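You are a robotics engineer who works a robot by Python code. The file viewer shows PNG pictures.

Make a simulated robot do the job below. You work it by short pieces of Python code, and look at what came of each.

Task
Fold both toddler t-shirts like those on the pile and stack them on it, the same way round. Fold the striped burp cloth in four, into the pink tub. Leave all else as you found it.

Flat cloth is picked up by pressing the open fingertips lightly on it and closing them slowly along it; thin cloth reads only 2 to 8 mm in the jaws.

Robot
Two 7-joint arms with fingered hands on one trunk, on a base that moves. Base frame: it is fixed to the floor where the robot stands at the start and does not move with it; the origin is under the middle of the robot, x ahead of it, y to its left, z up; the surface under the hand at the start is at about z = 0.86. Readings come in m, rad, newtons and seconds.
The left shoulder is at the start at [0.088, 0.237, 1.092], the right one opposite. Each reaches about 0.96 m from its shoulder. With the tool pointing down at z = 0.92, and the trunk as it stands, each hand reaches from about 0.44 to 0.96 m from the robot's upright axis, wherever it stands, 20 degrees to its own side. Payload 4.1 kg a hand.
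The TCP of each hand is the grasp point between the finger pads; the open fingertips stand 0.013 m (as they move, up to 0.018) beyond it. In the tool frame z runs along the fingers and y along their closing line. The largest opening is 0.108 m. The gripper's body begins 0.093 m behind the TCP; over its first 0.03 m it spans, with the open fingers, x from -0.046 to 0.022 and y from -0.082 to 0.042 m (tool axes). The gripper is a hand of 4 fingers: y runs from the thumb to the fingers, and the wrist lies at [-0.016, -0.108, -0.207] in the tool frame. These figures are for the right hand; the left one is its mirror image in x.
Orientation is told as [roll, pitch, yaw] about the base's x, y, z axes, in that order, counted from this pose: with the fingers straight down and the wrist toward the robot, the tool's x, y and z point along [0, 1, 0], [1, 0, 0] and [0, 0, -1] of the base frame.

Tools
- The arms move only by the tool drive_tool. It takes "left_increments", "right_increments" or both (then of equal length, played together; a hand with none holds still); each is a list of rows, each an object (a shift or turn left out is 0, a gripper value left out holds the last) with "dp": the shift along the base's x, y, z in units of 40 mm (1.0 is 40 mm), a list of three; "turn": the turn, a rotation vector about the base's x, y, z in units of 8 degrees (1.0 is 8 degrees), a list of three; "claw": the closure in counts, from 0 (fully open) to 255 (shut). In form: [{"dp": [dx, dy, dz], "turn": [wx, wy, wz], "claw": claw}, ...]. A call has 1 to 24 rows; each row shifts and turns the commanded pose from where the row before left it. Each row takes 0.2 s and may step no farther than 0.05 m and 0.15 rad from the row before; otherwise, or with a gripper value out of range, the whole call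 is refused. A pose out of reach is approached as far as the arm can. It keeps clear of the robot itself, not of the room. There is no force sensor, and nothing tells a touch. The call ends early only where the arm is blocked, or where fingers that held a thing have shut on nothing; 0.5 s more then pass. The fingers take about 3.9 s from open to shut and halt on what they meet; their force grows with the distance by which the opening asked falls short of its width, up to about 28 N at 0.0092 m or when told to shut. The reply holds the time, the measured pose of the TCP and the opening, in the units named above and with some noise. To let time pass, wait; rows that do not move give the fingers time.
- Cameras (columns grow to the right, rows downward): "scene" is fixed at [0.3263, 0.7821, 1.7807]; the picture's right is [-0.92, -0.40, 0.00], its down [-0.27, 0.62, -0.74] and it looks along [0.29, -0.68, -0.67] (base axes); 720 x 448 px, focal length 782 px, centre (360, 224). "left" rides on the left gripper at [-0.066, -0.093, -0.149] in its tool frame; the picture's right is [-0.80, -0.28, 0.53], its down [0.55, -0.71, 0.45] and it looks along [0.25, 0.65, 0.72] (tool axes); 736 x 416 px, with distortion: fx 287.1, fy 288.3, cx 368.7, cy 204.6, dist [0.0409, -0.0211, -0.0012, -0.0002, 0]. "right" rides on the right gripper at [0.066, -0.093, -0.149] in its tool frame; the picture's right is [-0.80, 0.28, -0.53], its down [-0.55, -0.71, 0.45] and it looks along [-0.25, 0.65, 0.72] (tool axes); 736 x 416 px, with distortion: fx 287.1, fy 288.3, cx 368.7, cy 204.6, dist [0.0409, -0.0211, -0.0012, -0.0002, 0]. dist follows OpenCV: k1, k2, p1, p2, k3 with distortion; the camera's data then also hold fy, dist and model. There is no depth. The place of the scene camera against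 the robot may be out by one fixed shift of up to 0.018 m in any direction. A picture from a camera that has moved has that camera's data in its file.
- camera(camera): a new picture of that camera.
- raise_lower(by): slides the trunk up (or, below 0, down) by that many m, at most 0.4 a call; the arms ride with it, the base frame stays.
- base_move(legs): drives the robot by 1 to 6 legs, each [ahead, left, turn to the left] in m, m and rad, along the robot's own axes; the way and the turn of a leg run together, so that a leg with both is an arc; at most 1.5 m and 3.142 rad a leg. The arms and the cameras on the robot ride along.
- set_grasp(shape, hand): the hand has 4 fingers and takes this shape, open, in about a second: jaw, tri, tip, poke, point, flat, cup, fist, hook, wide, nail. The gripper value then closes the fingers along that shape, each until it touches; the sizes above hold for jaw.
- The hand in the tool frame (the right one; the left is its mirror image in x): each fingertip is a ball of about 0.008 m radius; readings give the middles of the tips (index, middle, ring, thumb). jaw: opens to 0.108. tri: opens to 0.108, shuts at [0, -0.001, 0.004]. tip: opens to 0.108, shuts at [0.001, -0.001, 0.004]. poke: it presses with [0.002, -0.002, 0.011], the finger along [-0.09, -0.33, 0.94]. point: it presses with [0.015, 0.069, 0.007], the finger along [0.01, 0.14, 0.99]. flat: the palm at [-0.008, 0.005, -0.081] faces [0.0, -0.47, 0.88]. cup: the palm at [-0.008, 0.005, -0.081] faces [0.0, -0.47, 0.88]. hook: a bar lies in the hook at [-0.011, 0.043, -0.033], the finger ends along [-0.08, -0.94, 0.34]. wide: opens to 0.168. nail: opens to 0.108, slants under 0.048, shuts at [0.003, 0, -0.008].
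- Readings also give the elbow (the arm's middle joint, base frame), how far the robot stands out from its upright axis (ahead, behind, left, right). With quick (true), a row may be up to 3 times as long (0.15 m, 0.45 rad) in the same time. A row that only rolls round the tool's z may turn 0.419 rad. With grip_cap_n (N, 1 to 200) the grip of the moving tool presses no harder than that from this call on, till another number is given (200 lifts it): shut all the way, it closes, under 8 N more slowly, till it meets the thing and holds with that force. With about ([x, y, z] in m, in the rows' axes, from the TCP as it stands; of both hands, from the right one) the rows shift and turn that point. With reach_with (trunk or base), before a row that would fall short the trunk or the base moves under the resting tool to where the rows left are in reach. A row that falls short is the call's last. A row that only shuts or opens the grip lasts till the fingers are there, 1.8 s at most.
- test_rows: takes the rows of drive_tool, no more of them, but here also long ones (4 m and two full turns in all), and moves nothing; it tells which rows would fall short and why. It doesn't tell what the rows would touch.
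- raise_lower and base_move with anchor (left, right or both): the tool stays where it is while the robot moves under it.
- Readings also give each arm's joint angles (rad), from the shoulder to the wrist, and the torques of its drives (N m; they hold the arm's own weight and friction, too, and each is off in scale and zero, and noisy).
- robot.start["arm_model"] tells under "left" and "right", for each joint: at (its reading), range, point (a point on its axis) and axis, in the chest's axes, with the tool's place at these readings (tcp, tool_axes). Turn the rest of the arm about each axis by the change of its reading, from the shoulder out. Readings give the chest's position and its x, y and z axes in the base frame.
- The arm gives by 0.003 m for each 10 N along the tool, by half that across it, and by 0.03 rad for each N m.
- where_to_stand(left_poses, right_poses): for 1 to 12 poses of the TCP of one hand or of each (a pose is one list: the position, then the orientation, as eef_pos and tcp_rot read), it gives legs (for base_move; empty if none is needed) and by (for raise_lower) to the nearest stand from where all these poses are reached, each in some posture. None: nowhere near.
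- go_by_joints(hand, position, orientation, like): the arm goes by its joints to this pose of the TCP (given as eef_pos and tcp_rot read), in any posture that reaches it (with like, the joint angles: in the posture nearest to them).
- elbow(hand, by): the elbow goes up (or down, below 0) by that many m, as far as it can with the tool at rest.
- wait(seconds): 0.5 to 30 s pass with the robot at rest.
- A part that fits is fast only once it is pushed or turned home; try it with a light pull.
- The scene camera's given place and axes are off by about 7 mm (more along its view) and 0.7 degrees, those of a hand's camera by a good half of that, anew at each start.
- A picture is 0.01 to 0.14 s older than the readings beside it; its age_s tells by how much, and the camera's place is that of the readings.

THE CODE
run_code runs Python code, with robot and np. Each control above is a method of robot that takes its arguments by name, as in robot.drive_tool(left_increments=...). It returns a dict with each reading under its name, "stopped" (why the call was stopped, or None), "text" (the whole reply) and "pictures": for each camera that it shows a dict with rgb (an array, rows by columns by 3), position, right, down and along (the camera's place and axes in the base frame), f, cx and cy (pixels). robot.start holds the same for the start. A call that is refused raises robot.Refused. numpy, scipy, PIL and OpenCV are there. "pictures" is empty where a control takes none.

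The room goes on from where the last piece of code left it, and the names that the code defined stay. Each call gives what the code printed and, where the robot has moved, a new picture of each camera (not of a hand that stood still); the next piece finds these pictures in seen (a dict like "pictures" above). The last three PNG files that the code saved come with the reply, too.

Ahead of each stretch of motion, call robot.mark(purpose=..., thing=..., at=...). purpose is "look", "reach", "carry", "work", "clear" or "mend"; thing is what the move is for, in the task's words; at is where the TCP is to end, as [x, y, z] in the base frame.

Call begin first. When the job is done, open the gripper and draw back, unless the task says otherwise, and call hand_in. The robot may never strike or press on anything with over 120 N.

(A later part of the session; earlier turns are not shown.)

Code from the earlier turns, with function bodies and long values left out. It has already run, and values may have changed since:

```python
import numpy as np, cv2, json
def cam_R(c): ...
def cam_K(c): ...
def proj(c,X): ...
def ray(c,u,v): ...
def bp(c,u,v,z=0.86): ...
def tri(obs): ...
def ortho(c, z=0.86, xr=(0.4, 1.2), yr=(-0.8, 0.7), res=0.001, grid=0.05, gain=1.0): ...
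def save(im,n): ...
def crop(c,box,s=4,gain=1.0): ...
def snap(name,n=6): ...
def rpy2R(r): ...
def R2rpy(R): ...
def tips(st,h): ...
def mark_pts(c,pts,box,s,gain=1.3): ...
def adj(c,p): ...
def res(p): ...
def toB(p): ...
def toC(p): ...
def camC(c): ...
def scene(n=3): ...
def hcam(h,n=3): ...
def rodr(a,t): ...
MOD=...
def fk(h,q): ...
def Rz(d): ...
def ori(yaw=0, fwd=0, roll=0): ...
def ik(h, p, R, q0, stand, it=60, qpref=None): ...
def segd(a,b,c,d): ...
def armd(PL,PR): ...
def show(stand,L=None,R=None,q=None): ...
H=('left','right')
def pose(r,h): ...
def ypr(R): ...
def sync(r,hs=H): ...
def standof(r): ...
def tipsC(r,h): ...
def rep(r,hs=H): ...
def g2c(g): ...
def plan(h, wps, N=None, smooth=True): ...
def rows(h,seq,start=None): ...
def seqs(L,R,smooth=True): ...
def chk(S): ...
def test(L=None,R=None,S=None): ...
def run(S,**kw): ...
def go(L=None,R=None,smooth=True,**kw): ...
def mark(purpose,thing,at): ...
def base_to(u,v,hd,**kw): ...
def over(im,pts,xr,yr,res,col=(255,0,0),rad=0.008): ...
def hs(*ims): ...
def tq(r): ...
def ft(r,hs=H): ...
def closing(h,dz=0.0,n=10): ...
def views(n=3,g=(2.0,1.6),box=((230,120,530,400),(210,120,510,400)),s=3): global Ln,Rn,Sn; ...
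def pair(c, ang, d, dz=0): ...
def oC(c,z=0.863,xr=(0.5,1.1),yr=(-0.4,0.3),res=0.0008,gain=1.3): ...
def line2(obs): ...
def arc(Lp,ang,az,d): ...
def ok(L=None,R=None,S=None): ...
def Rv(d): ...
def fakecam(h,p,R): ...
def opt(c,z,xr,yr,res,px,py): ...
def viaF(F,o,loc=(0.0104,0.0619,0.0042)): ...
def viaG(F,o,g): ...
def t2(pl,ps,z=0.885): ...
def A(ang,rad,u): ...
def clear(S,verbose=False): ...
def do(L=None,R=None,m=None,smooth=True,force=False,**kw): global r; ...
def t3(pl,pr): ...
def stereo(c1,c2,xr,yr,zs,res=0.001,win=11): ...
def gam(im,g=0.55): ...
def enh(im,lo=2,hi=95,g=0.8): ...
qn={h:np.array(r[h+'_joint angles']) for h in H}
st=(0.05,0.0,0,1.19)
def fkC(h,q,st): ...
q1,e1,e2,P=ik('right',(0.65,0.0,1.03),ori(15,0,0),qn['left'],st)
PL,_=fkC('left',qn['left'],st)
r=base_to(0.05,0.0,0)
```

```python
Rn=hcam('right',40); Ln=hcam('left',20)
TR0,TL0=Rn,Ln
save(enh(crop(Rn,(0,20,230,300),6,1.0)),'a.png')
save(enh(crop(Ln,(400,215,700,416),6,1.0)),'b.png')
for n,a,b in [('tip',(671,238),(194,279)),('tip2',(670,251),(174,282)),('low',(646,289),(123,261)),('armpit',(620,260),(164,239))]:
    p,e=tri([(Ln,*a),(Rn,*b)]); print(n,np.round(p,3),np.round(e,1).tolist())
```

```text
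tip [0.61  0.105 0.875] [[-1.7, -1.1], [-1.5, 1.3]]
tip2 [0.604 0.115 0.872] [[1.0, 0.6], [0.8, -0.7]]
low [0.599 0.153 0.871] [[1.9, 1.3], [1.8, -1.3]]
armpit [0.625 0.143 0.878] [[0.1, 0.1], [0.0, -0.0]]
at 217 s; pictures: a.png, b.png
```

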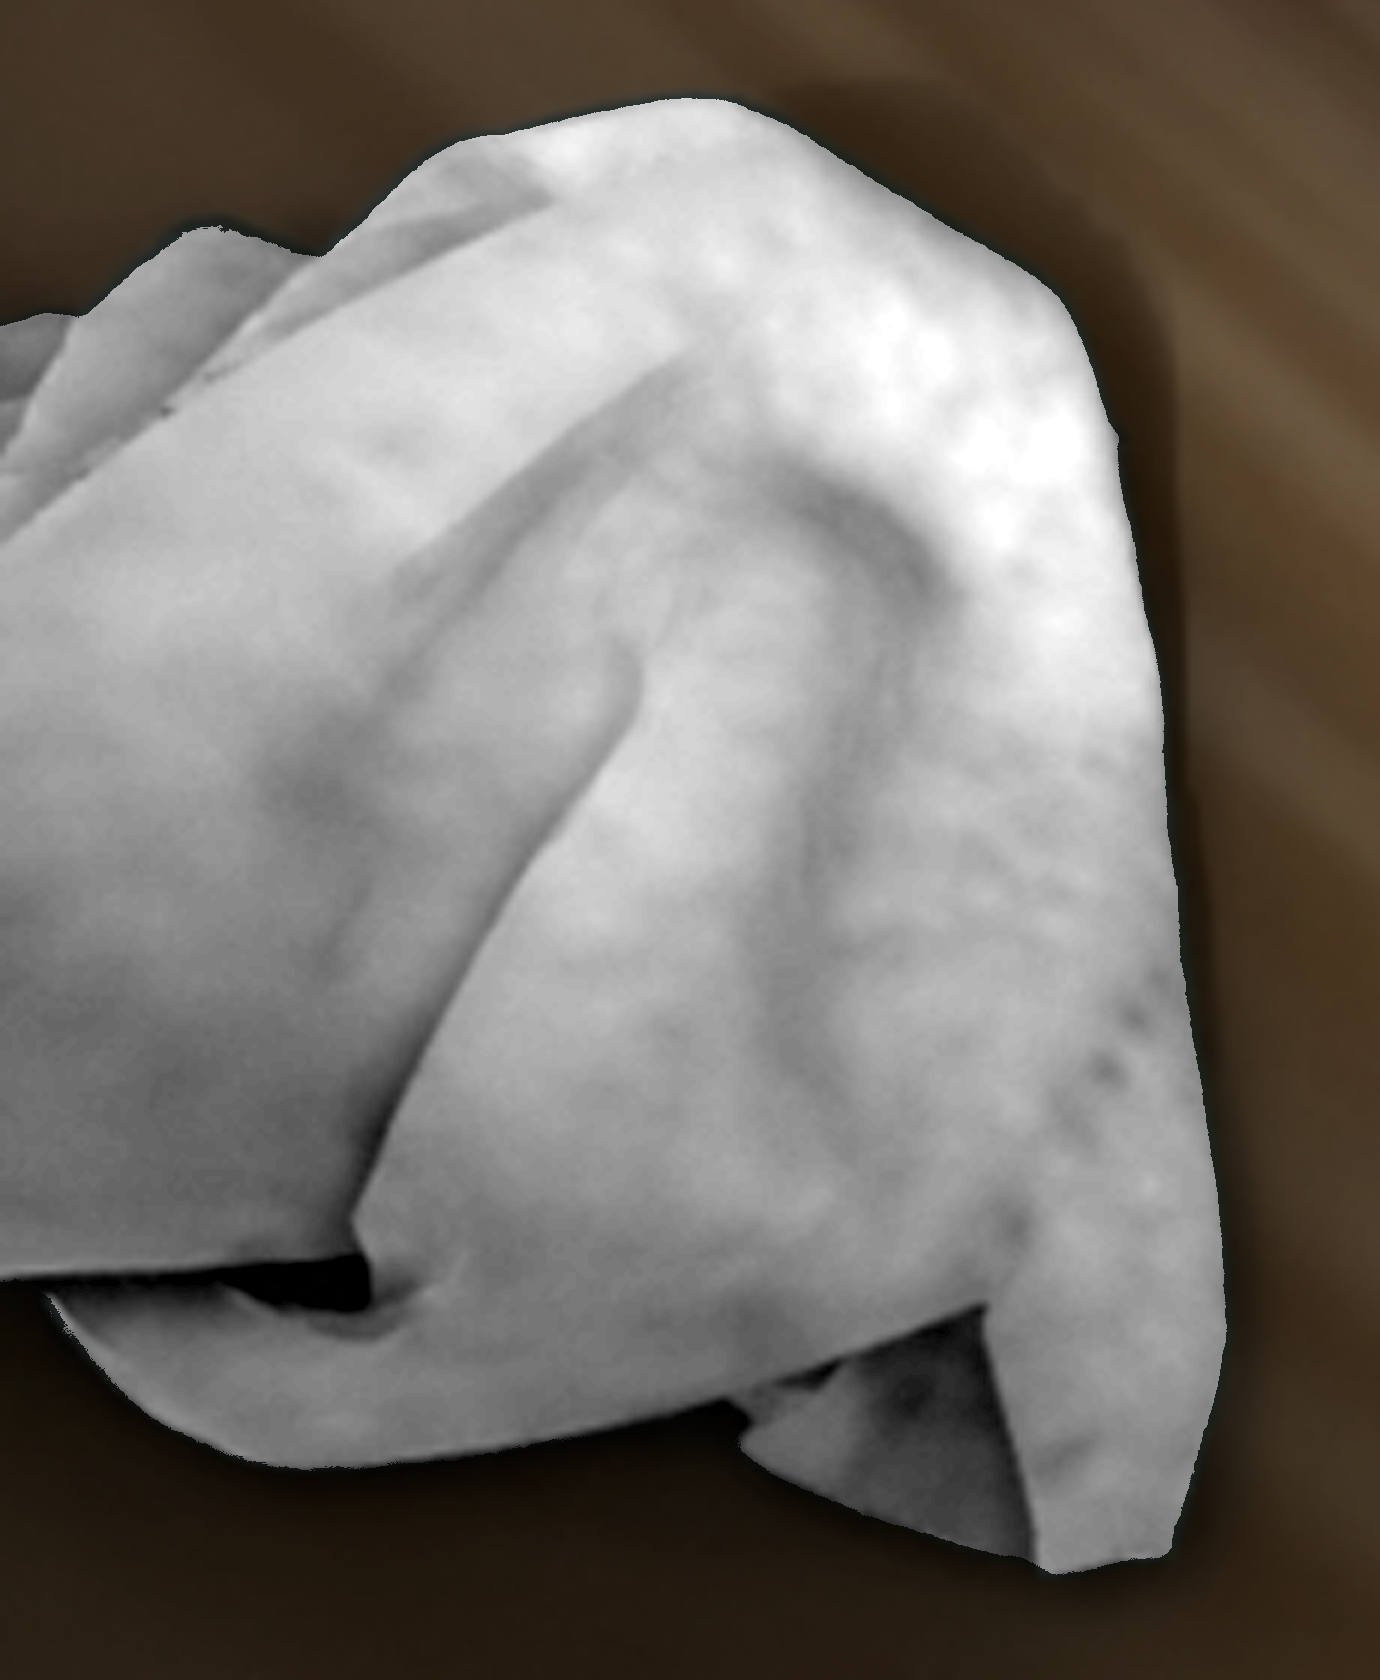

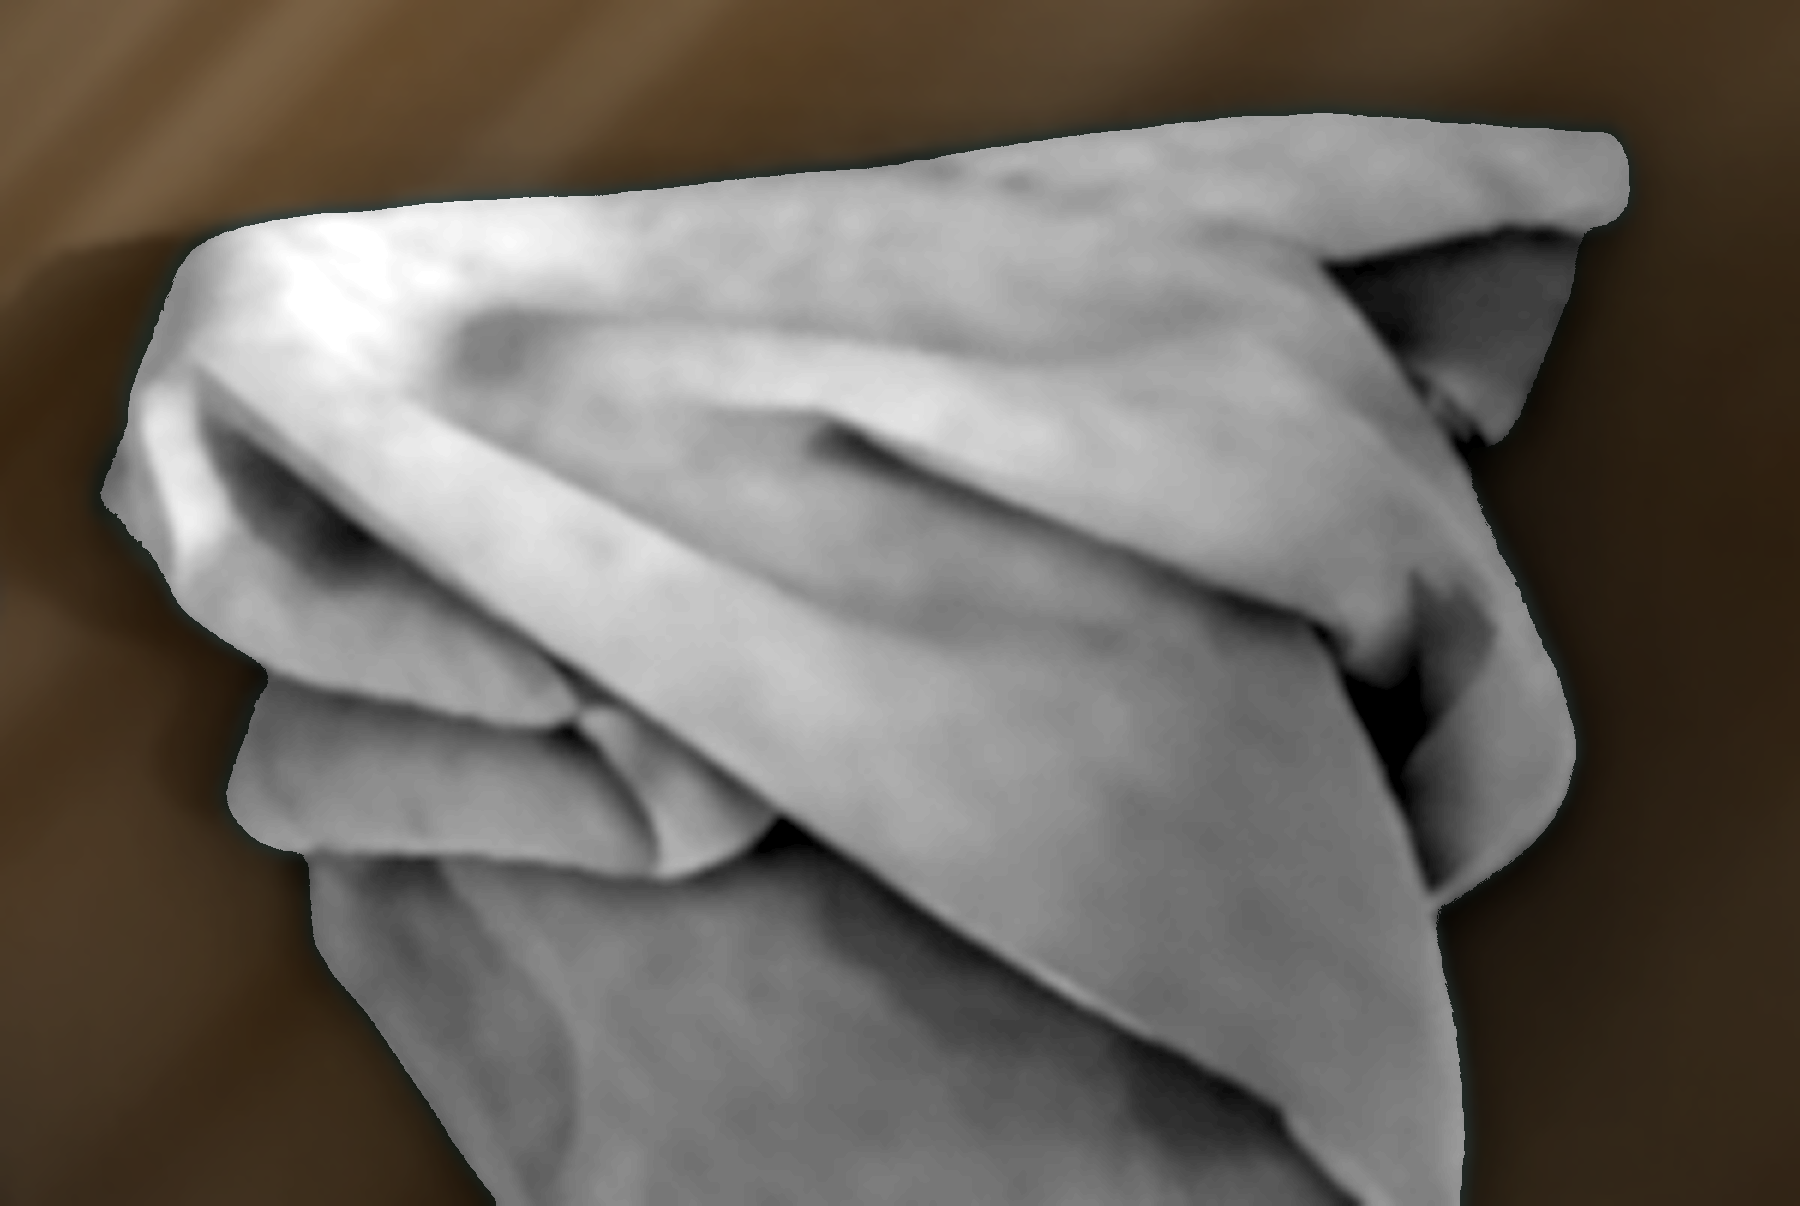

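```python
save(gam(hs(ortho(Ln,0.874,(0.54,0.82),(0.06,0.34),0.0003,gain=1.5),ortho(Rn,0.874,(0.54,0.82),(0.06,0.34),0.0003,gain=2.2)),0.7),'o.png')
st=standof(r); qn={h:np.array(r[h+'_joint angles']) for h in H}
q=show(st,((0.62,0.128,0.872),(-50,3,0)),((0.62,-0.15,1.08),(5,10,0)),qn)
for o in [(-30,30,0),(-30,45,0),(-45,45,0)]:
    show((st[0],st[1],st[2],1.26),((0.68,0.05,1.40),o),None,q)
```

```text
left ((0.62, 0.128, 0.872), (-50, 3, 0)) err 0.000 0.0 [ 0.65  0.88 -0.82  2.15  0.89 -1.09  0.33] elbow [0.35 0.49 1.01] wrist [0.56 0.23 1.07]
  right ((0.62, -0.15, 1.08), (5, 10, 0)) err 0.000 0.0 [ 1.66  1.21 -1.35  2.13 -2.07  1.24 -1.79] elbow [ 0.4  -0.49  1.33] wrist [ 0.48 -0.18  1.27]
   dist [0.46 0.38 0.46 0.34]
  left ((0.68, 0.05, 1.4), (-30, 30, 0)) err 0.000 0.0 [ 1.41  0.88 -0.63  2.11  0.97 -1.38  0.93] elbow [0.46 0.43 1.31] wrist [0.52 0.16 1.53]
  left ((0.68, 0.05, 1.4), (-30, 45, 0)) err 0.000 0.0 [ 1.23  0.82 -0.56  2.23  0.62 -1.28  0.95] elbow [0.46 0.43 1.24] wrist [0.5  0.18 1.47]
  left ((0.68, 0.05, 1.4), (-45, 45, 0)) err 0.000 0.0 [ 1.2   0.94 -0.54  2.16  0.93 -0.94  0.75] elbow [0.44 0.47 1.25] wrist [0.53 0.22 1.47]
at 217 s; pictures: o.png
```

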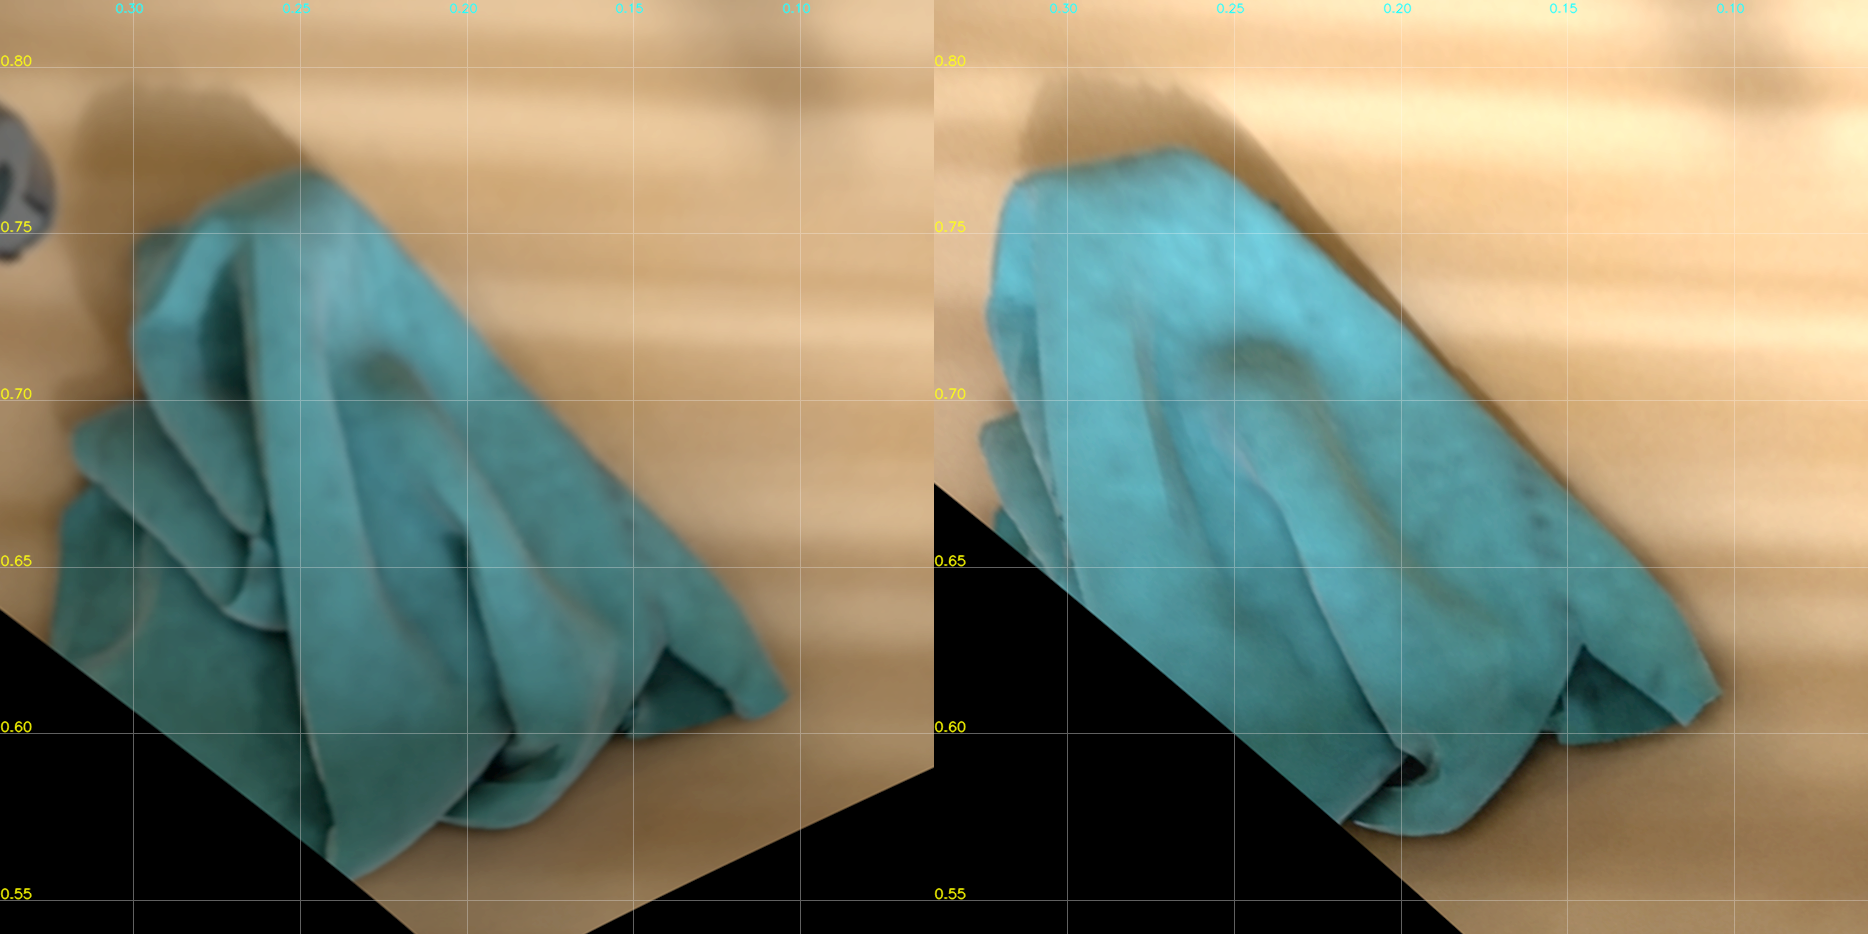

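```python
do(L=[(7,(0.625,0.125,0.95),(-55,3,0),0.038),(11,(0.622,0.116,0.885),(-57,3,0),None),(13,(0.622,0.116,0.8712),None,None)],
   R=[(9,(0.62,-0.17,1.06),(12,12,0),0.05)],m=('reach','teal t-shirt'))
views(5,g=(2.2,2.0)); print(np.round(tipsC(r,'left'),3))
```

```text
t 221.0 stopped: None stand [ 0.049 -0.002  0.144  1.19 ]
  left [0.621  0.1143 0.8755] [-56.7   2.6   0.1] d [-1.  -1.7  4.3] gap 0.0374 tipz [0.8638 0.8641 0.8697 0.8634] q [ 0.63  0.81 -0.74  2.15  0.96 -1.18  0.18] elb [0.36 0.48 0.99]
  right [ 0.6186 -0.1703  1.0606] [11.9 12.   0.2] d [-1.4 -0.3  0.6] gap 0.0502 tipz [1.0566 1.055  1.0594 1.0424] q [ 1.59  1.33 -1.36  2.21 -2.12  1.07 -1.89] elb [ 0.37 -0.52  1.32]
[[0.628 0.086 0.872]
 [0.644 0.098 0.872]
 [0.658 0.106 0.878]
 [0.608 0.138 0.871]]
at 221 s; pictures: scene, right, left, h.png
```

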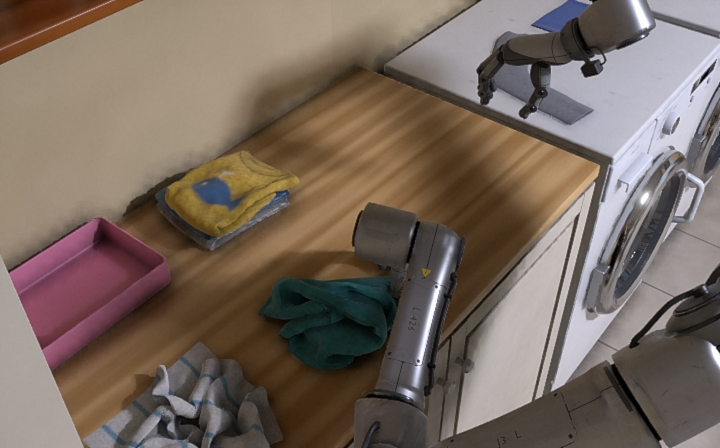

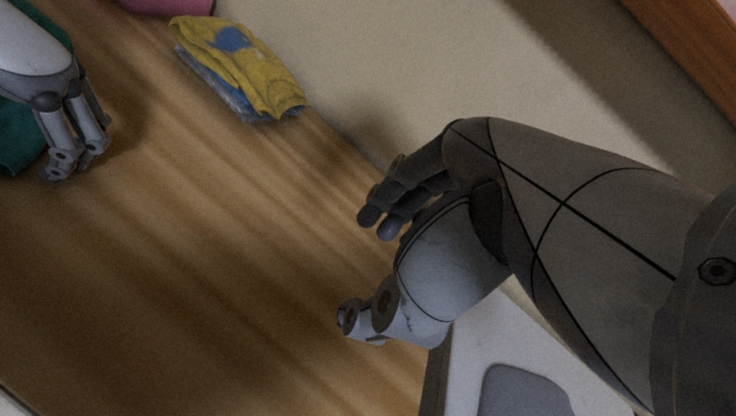

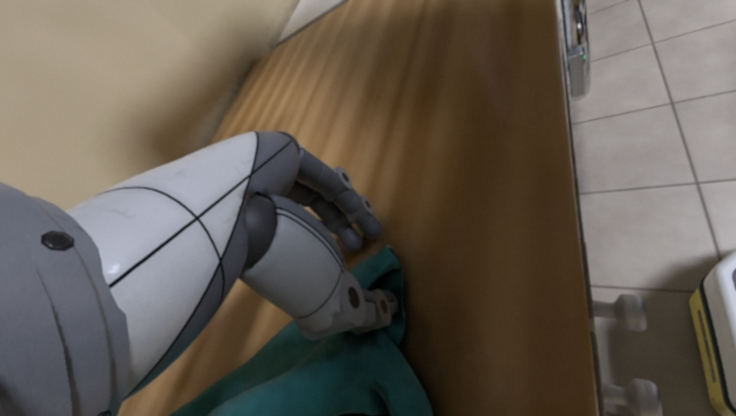

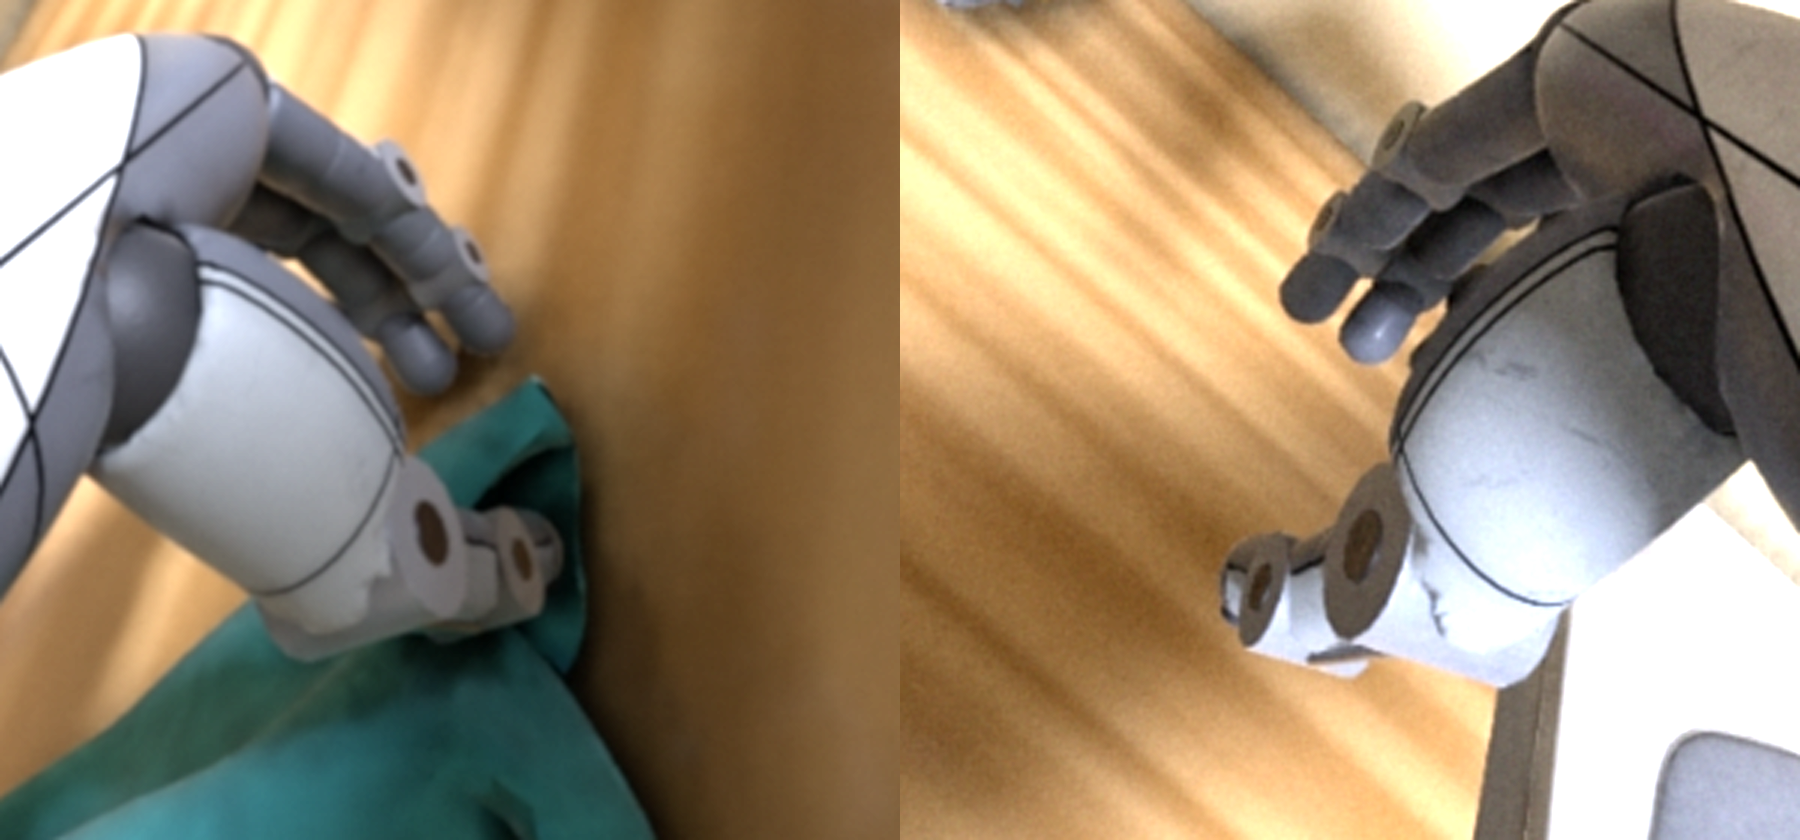

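```python
do(L=[(7,(0.6195,0.1235,0.8712),(-57,1,0),0.013),(9,None,None,0.0),(12,None,None,None)],m=('reach','teal t-shirt'))
views(5,g=(2.2,2.0)); print(np.round(tipsC(r,'left'),3))
```

```text
t 224.7 stopped: None stand [ 0.049 -0.002  0.144  1.19 ]
  left [0.6186 0.1231 0.8727] [-56.8   1.2   0. ] d [-0.9 -0.4  1.5] gap 0.0014 tipz [0.8608 0.8609 0.8635 0.8661] q [ 0.63  0.83 -0.74  2.16  0.98 -1.19  0.18] elb [0.36 0.48 1.  ]
[[0.61  0.11  0.869]
 [0.633 0.12  0.869]
 [0.643 0.134 0.871]
 [0.616 0.12  0.874]]
at 225 s; pictures: scene, left, h.png
```

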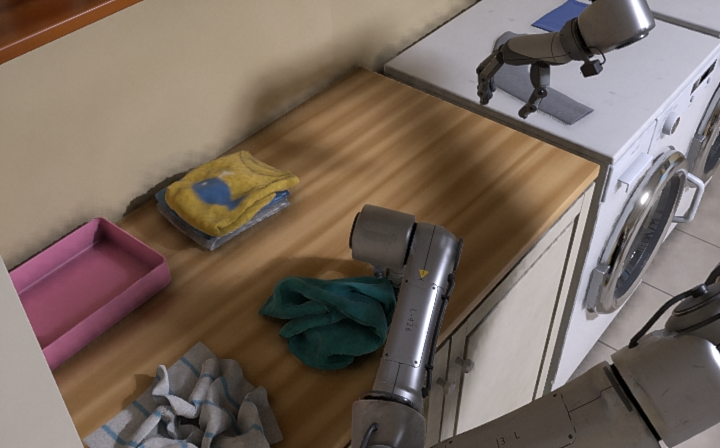

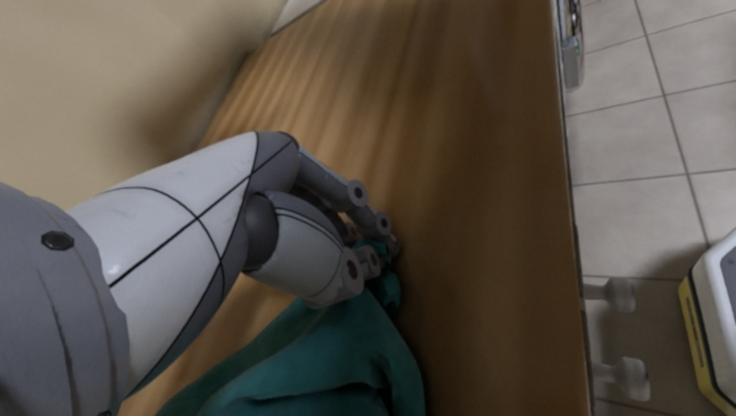

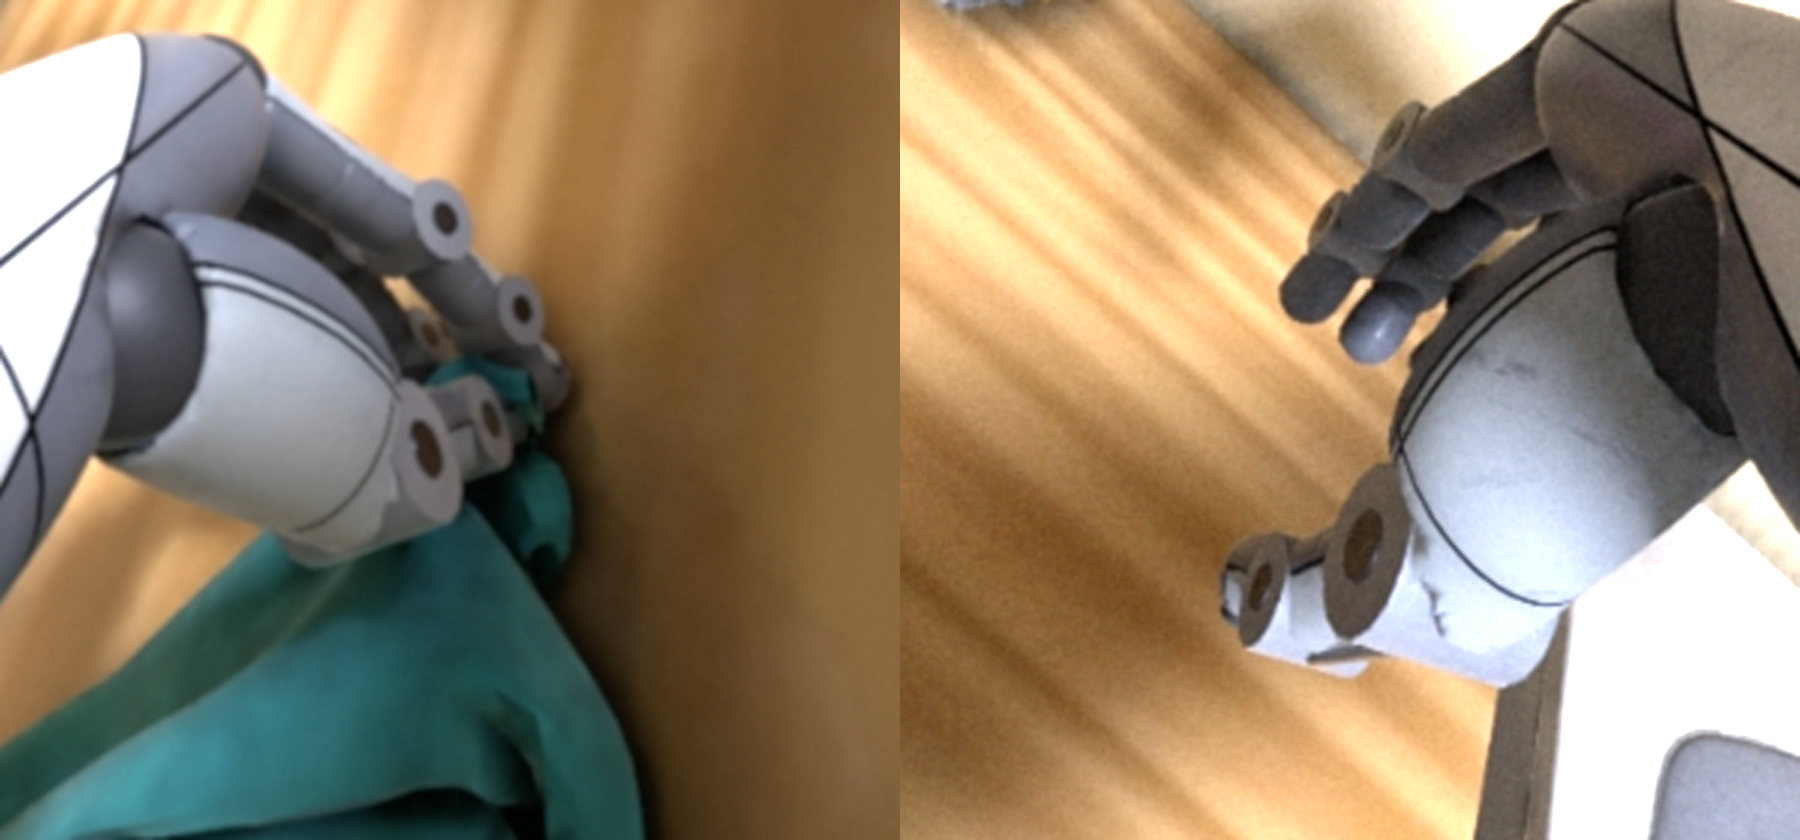

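```python
do(L=[(4,(0.622,0.128,0.91),None,None),(10,(0.65,0.14,1.06),(-48,5,0),None),(16,(0.68,0.13,1.22),(-35,15,0),None)],
   R=[(16,(0.60,-0.16,1.10),(25,20,0),0.05)],m=('carry','teal t-shirt'))
views(5,g=(2.2,2.0))
save(gam(np.vstack([crop(Ln,(0,0,736,416),2,1.3),crop(Rn,(0,0,736,416),2,1.6)]),0.7),'h.png')
```

```text
t 228.8 stopped: None stand [ 0.049 -0.002  0.144  1.19 ]
  left [0.6791 0.1291 1.2207] [-35.   15.    0.1] d [-0.9 -0.9  0.7] gap 0.0 tipz [1.2088 1.211  1.2139 1.2135] q [ 1.16  0.92 -0.45  2.15  1.18 -1.49  0.67] elb [0.45 0.47 1.17]
  right [ 0.6    -0.1605  1.1005] [25.1 20.  -0.2] d [ 0.  -0.5  0.5] gap 0.0502 tipz [1.1008 1.0994 1.1039 1.0781] q [ 1.61  1.46 -1.34  2.29 -2.11  0.83 -2.05] elb [ 0.33 -0.55  1.33]
at 230 s; pictures: scene, right, left, h.png
```

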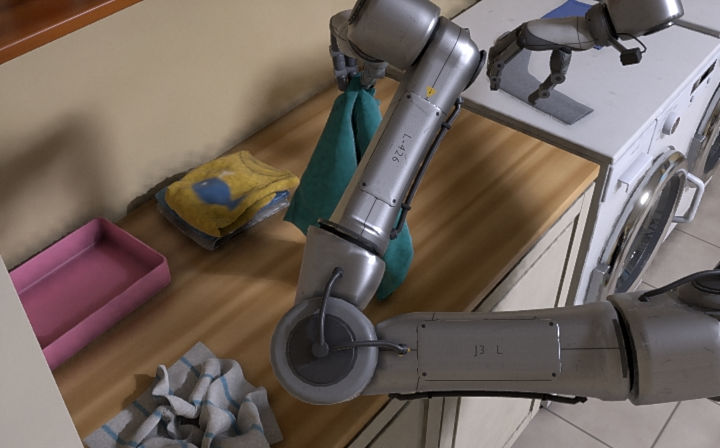

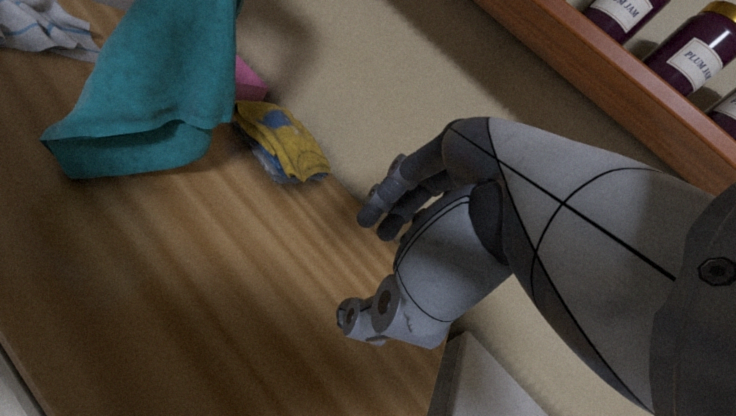

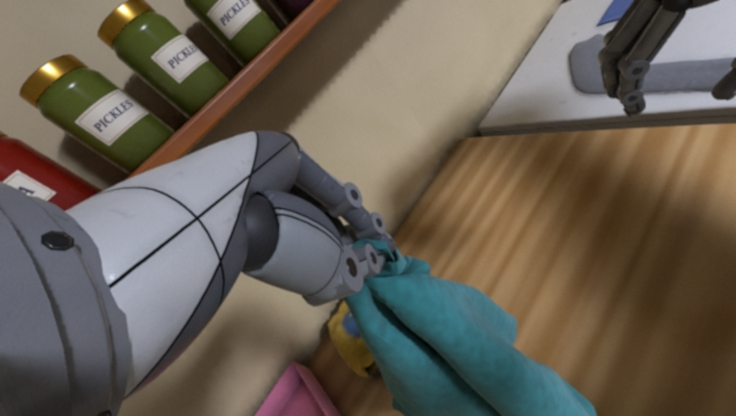

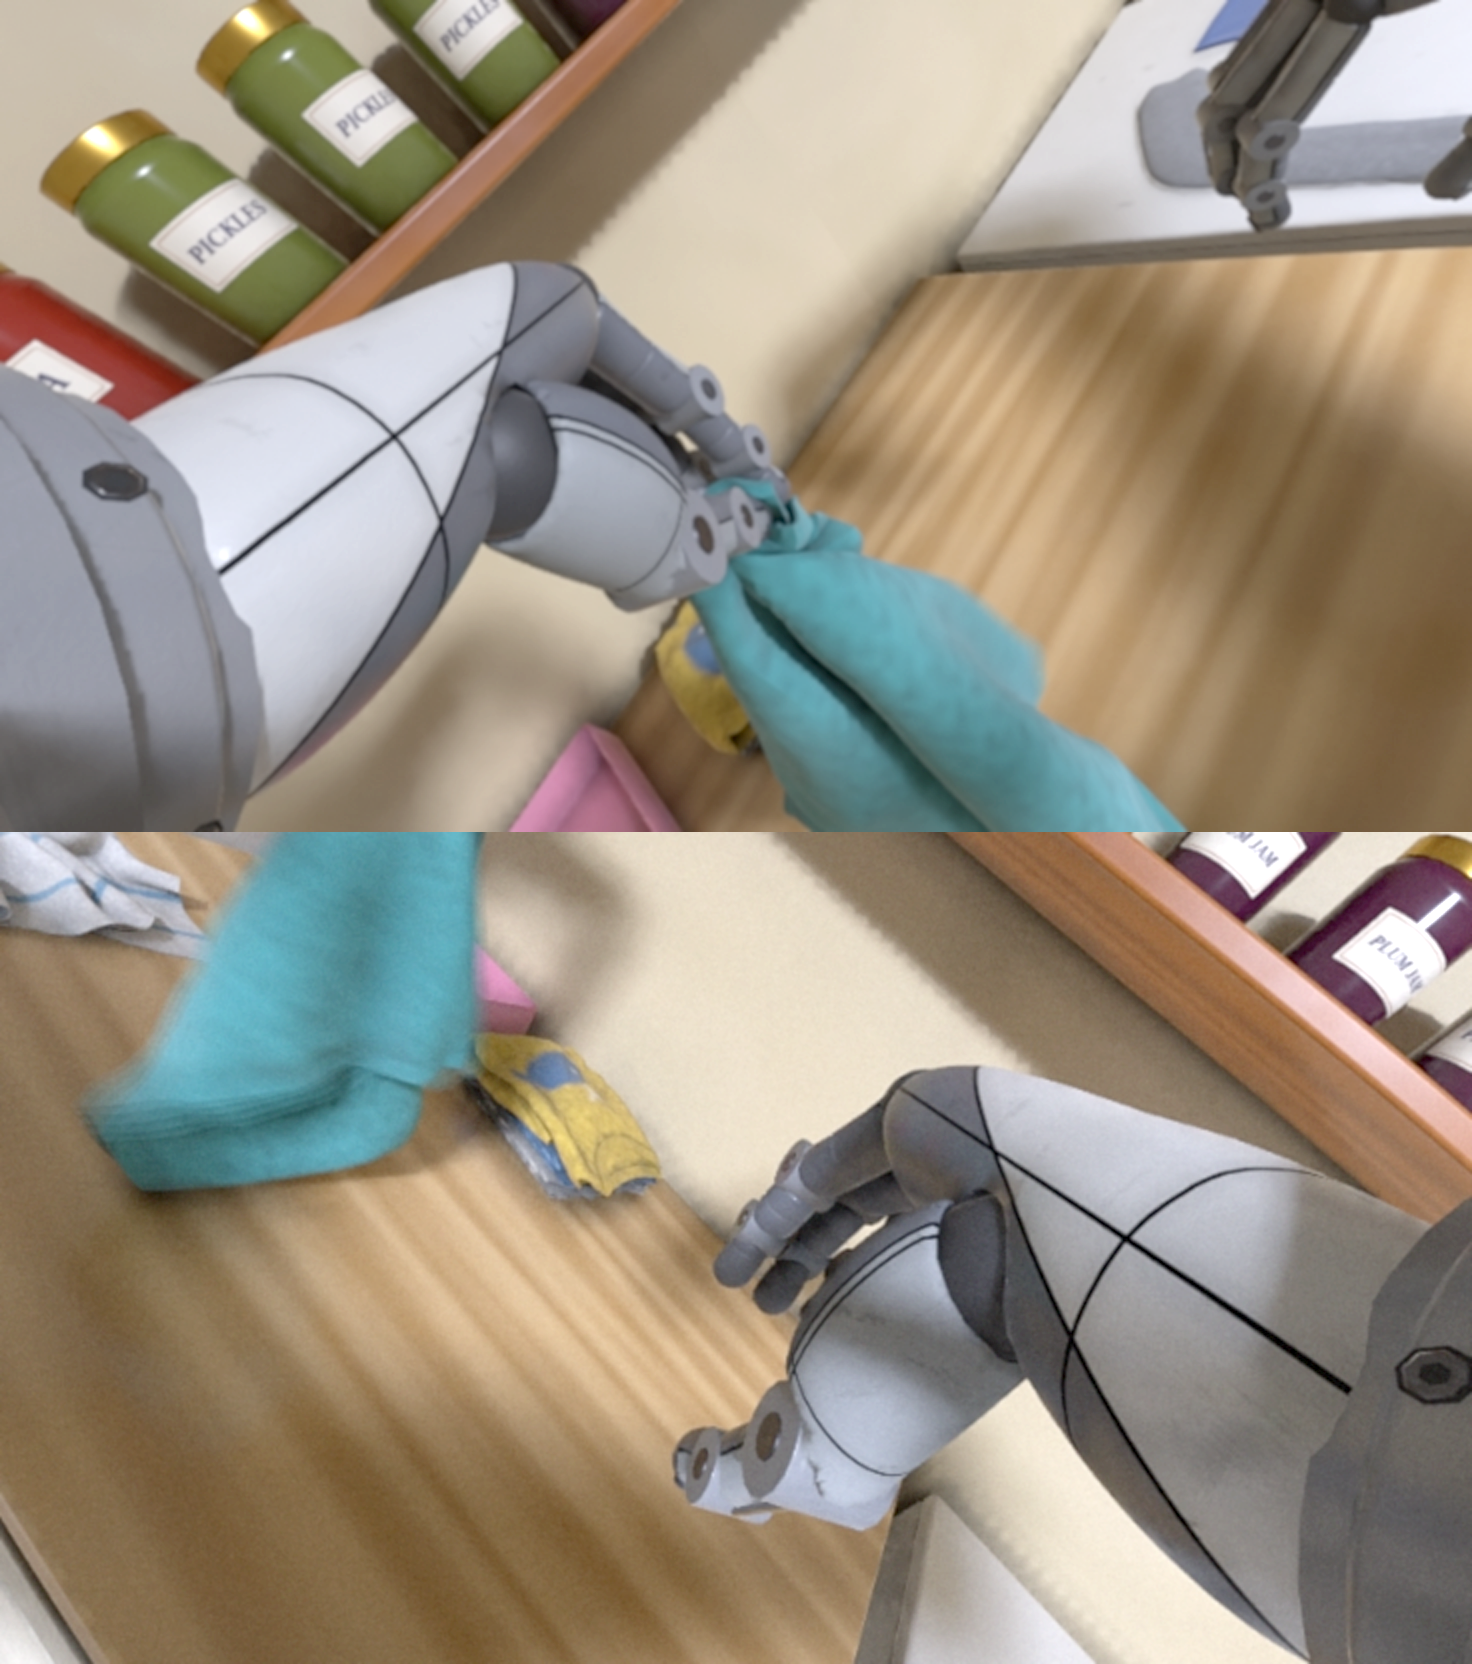

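```python
import time
time.sleep(2)
Rn,Ln,Sn=hcam('right',2),hcam('left',2),scene(2)
save(gam(crop(Rn,(0,0,368,260),4,1.8),0.7),'a.png')
save(gam(crop(Sn,(240,40,480,320),4,1.3),0.7),'b.png')
save(gam(crop(Ln,(300,180,736,416),3,1.3),0.7),'c.png')
```

```text
at 231 s; pictures: a.png, b.png, c.png
```

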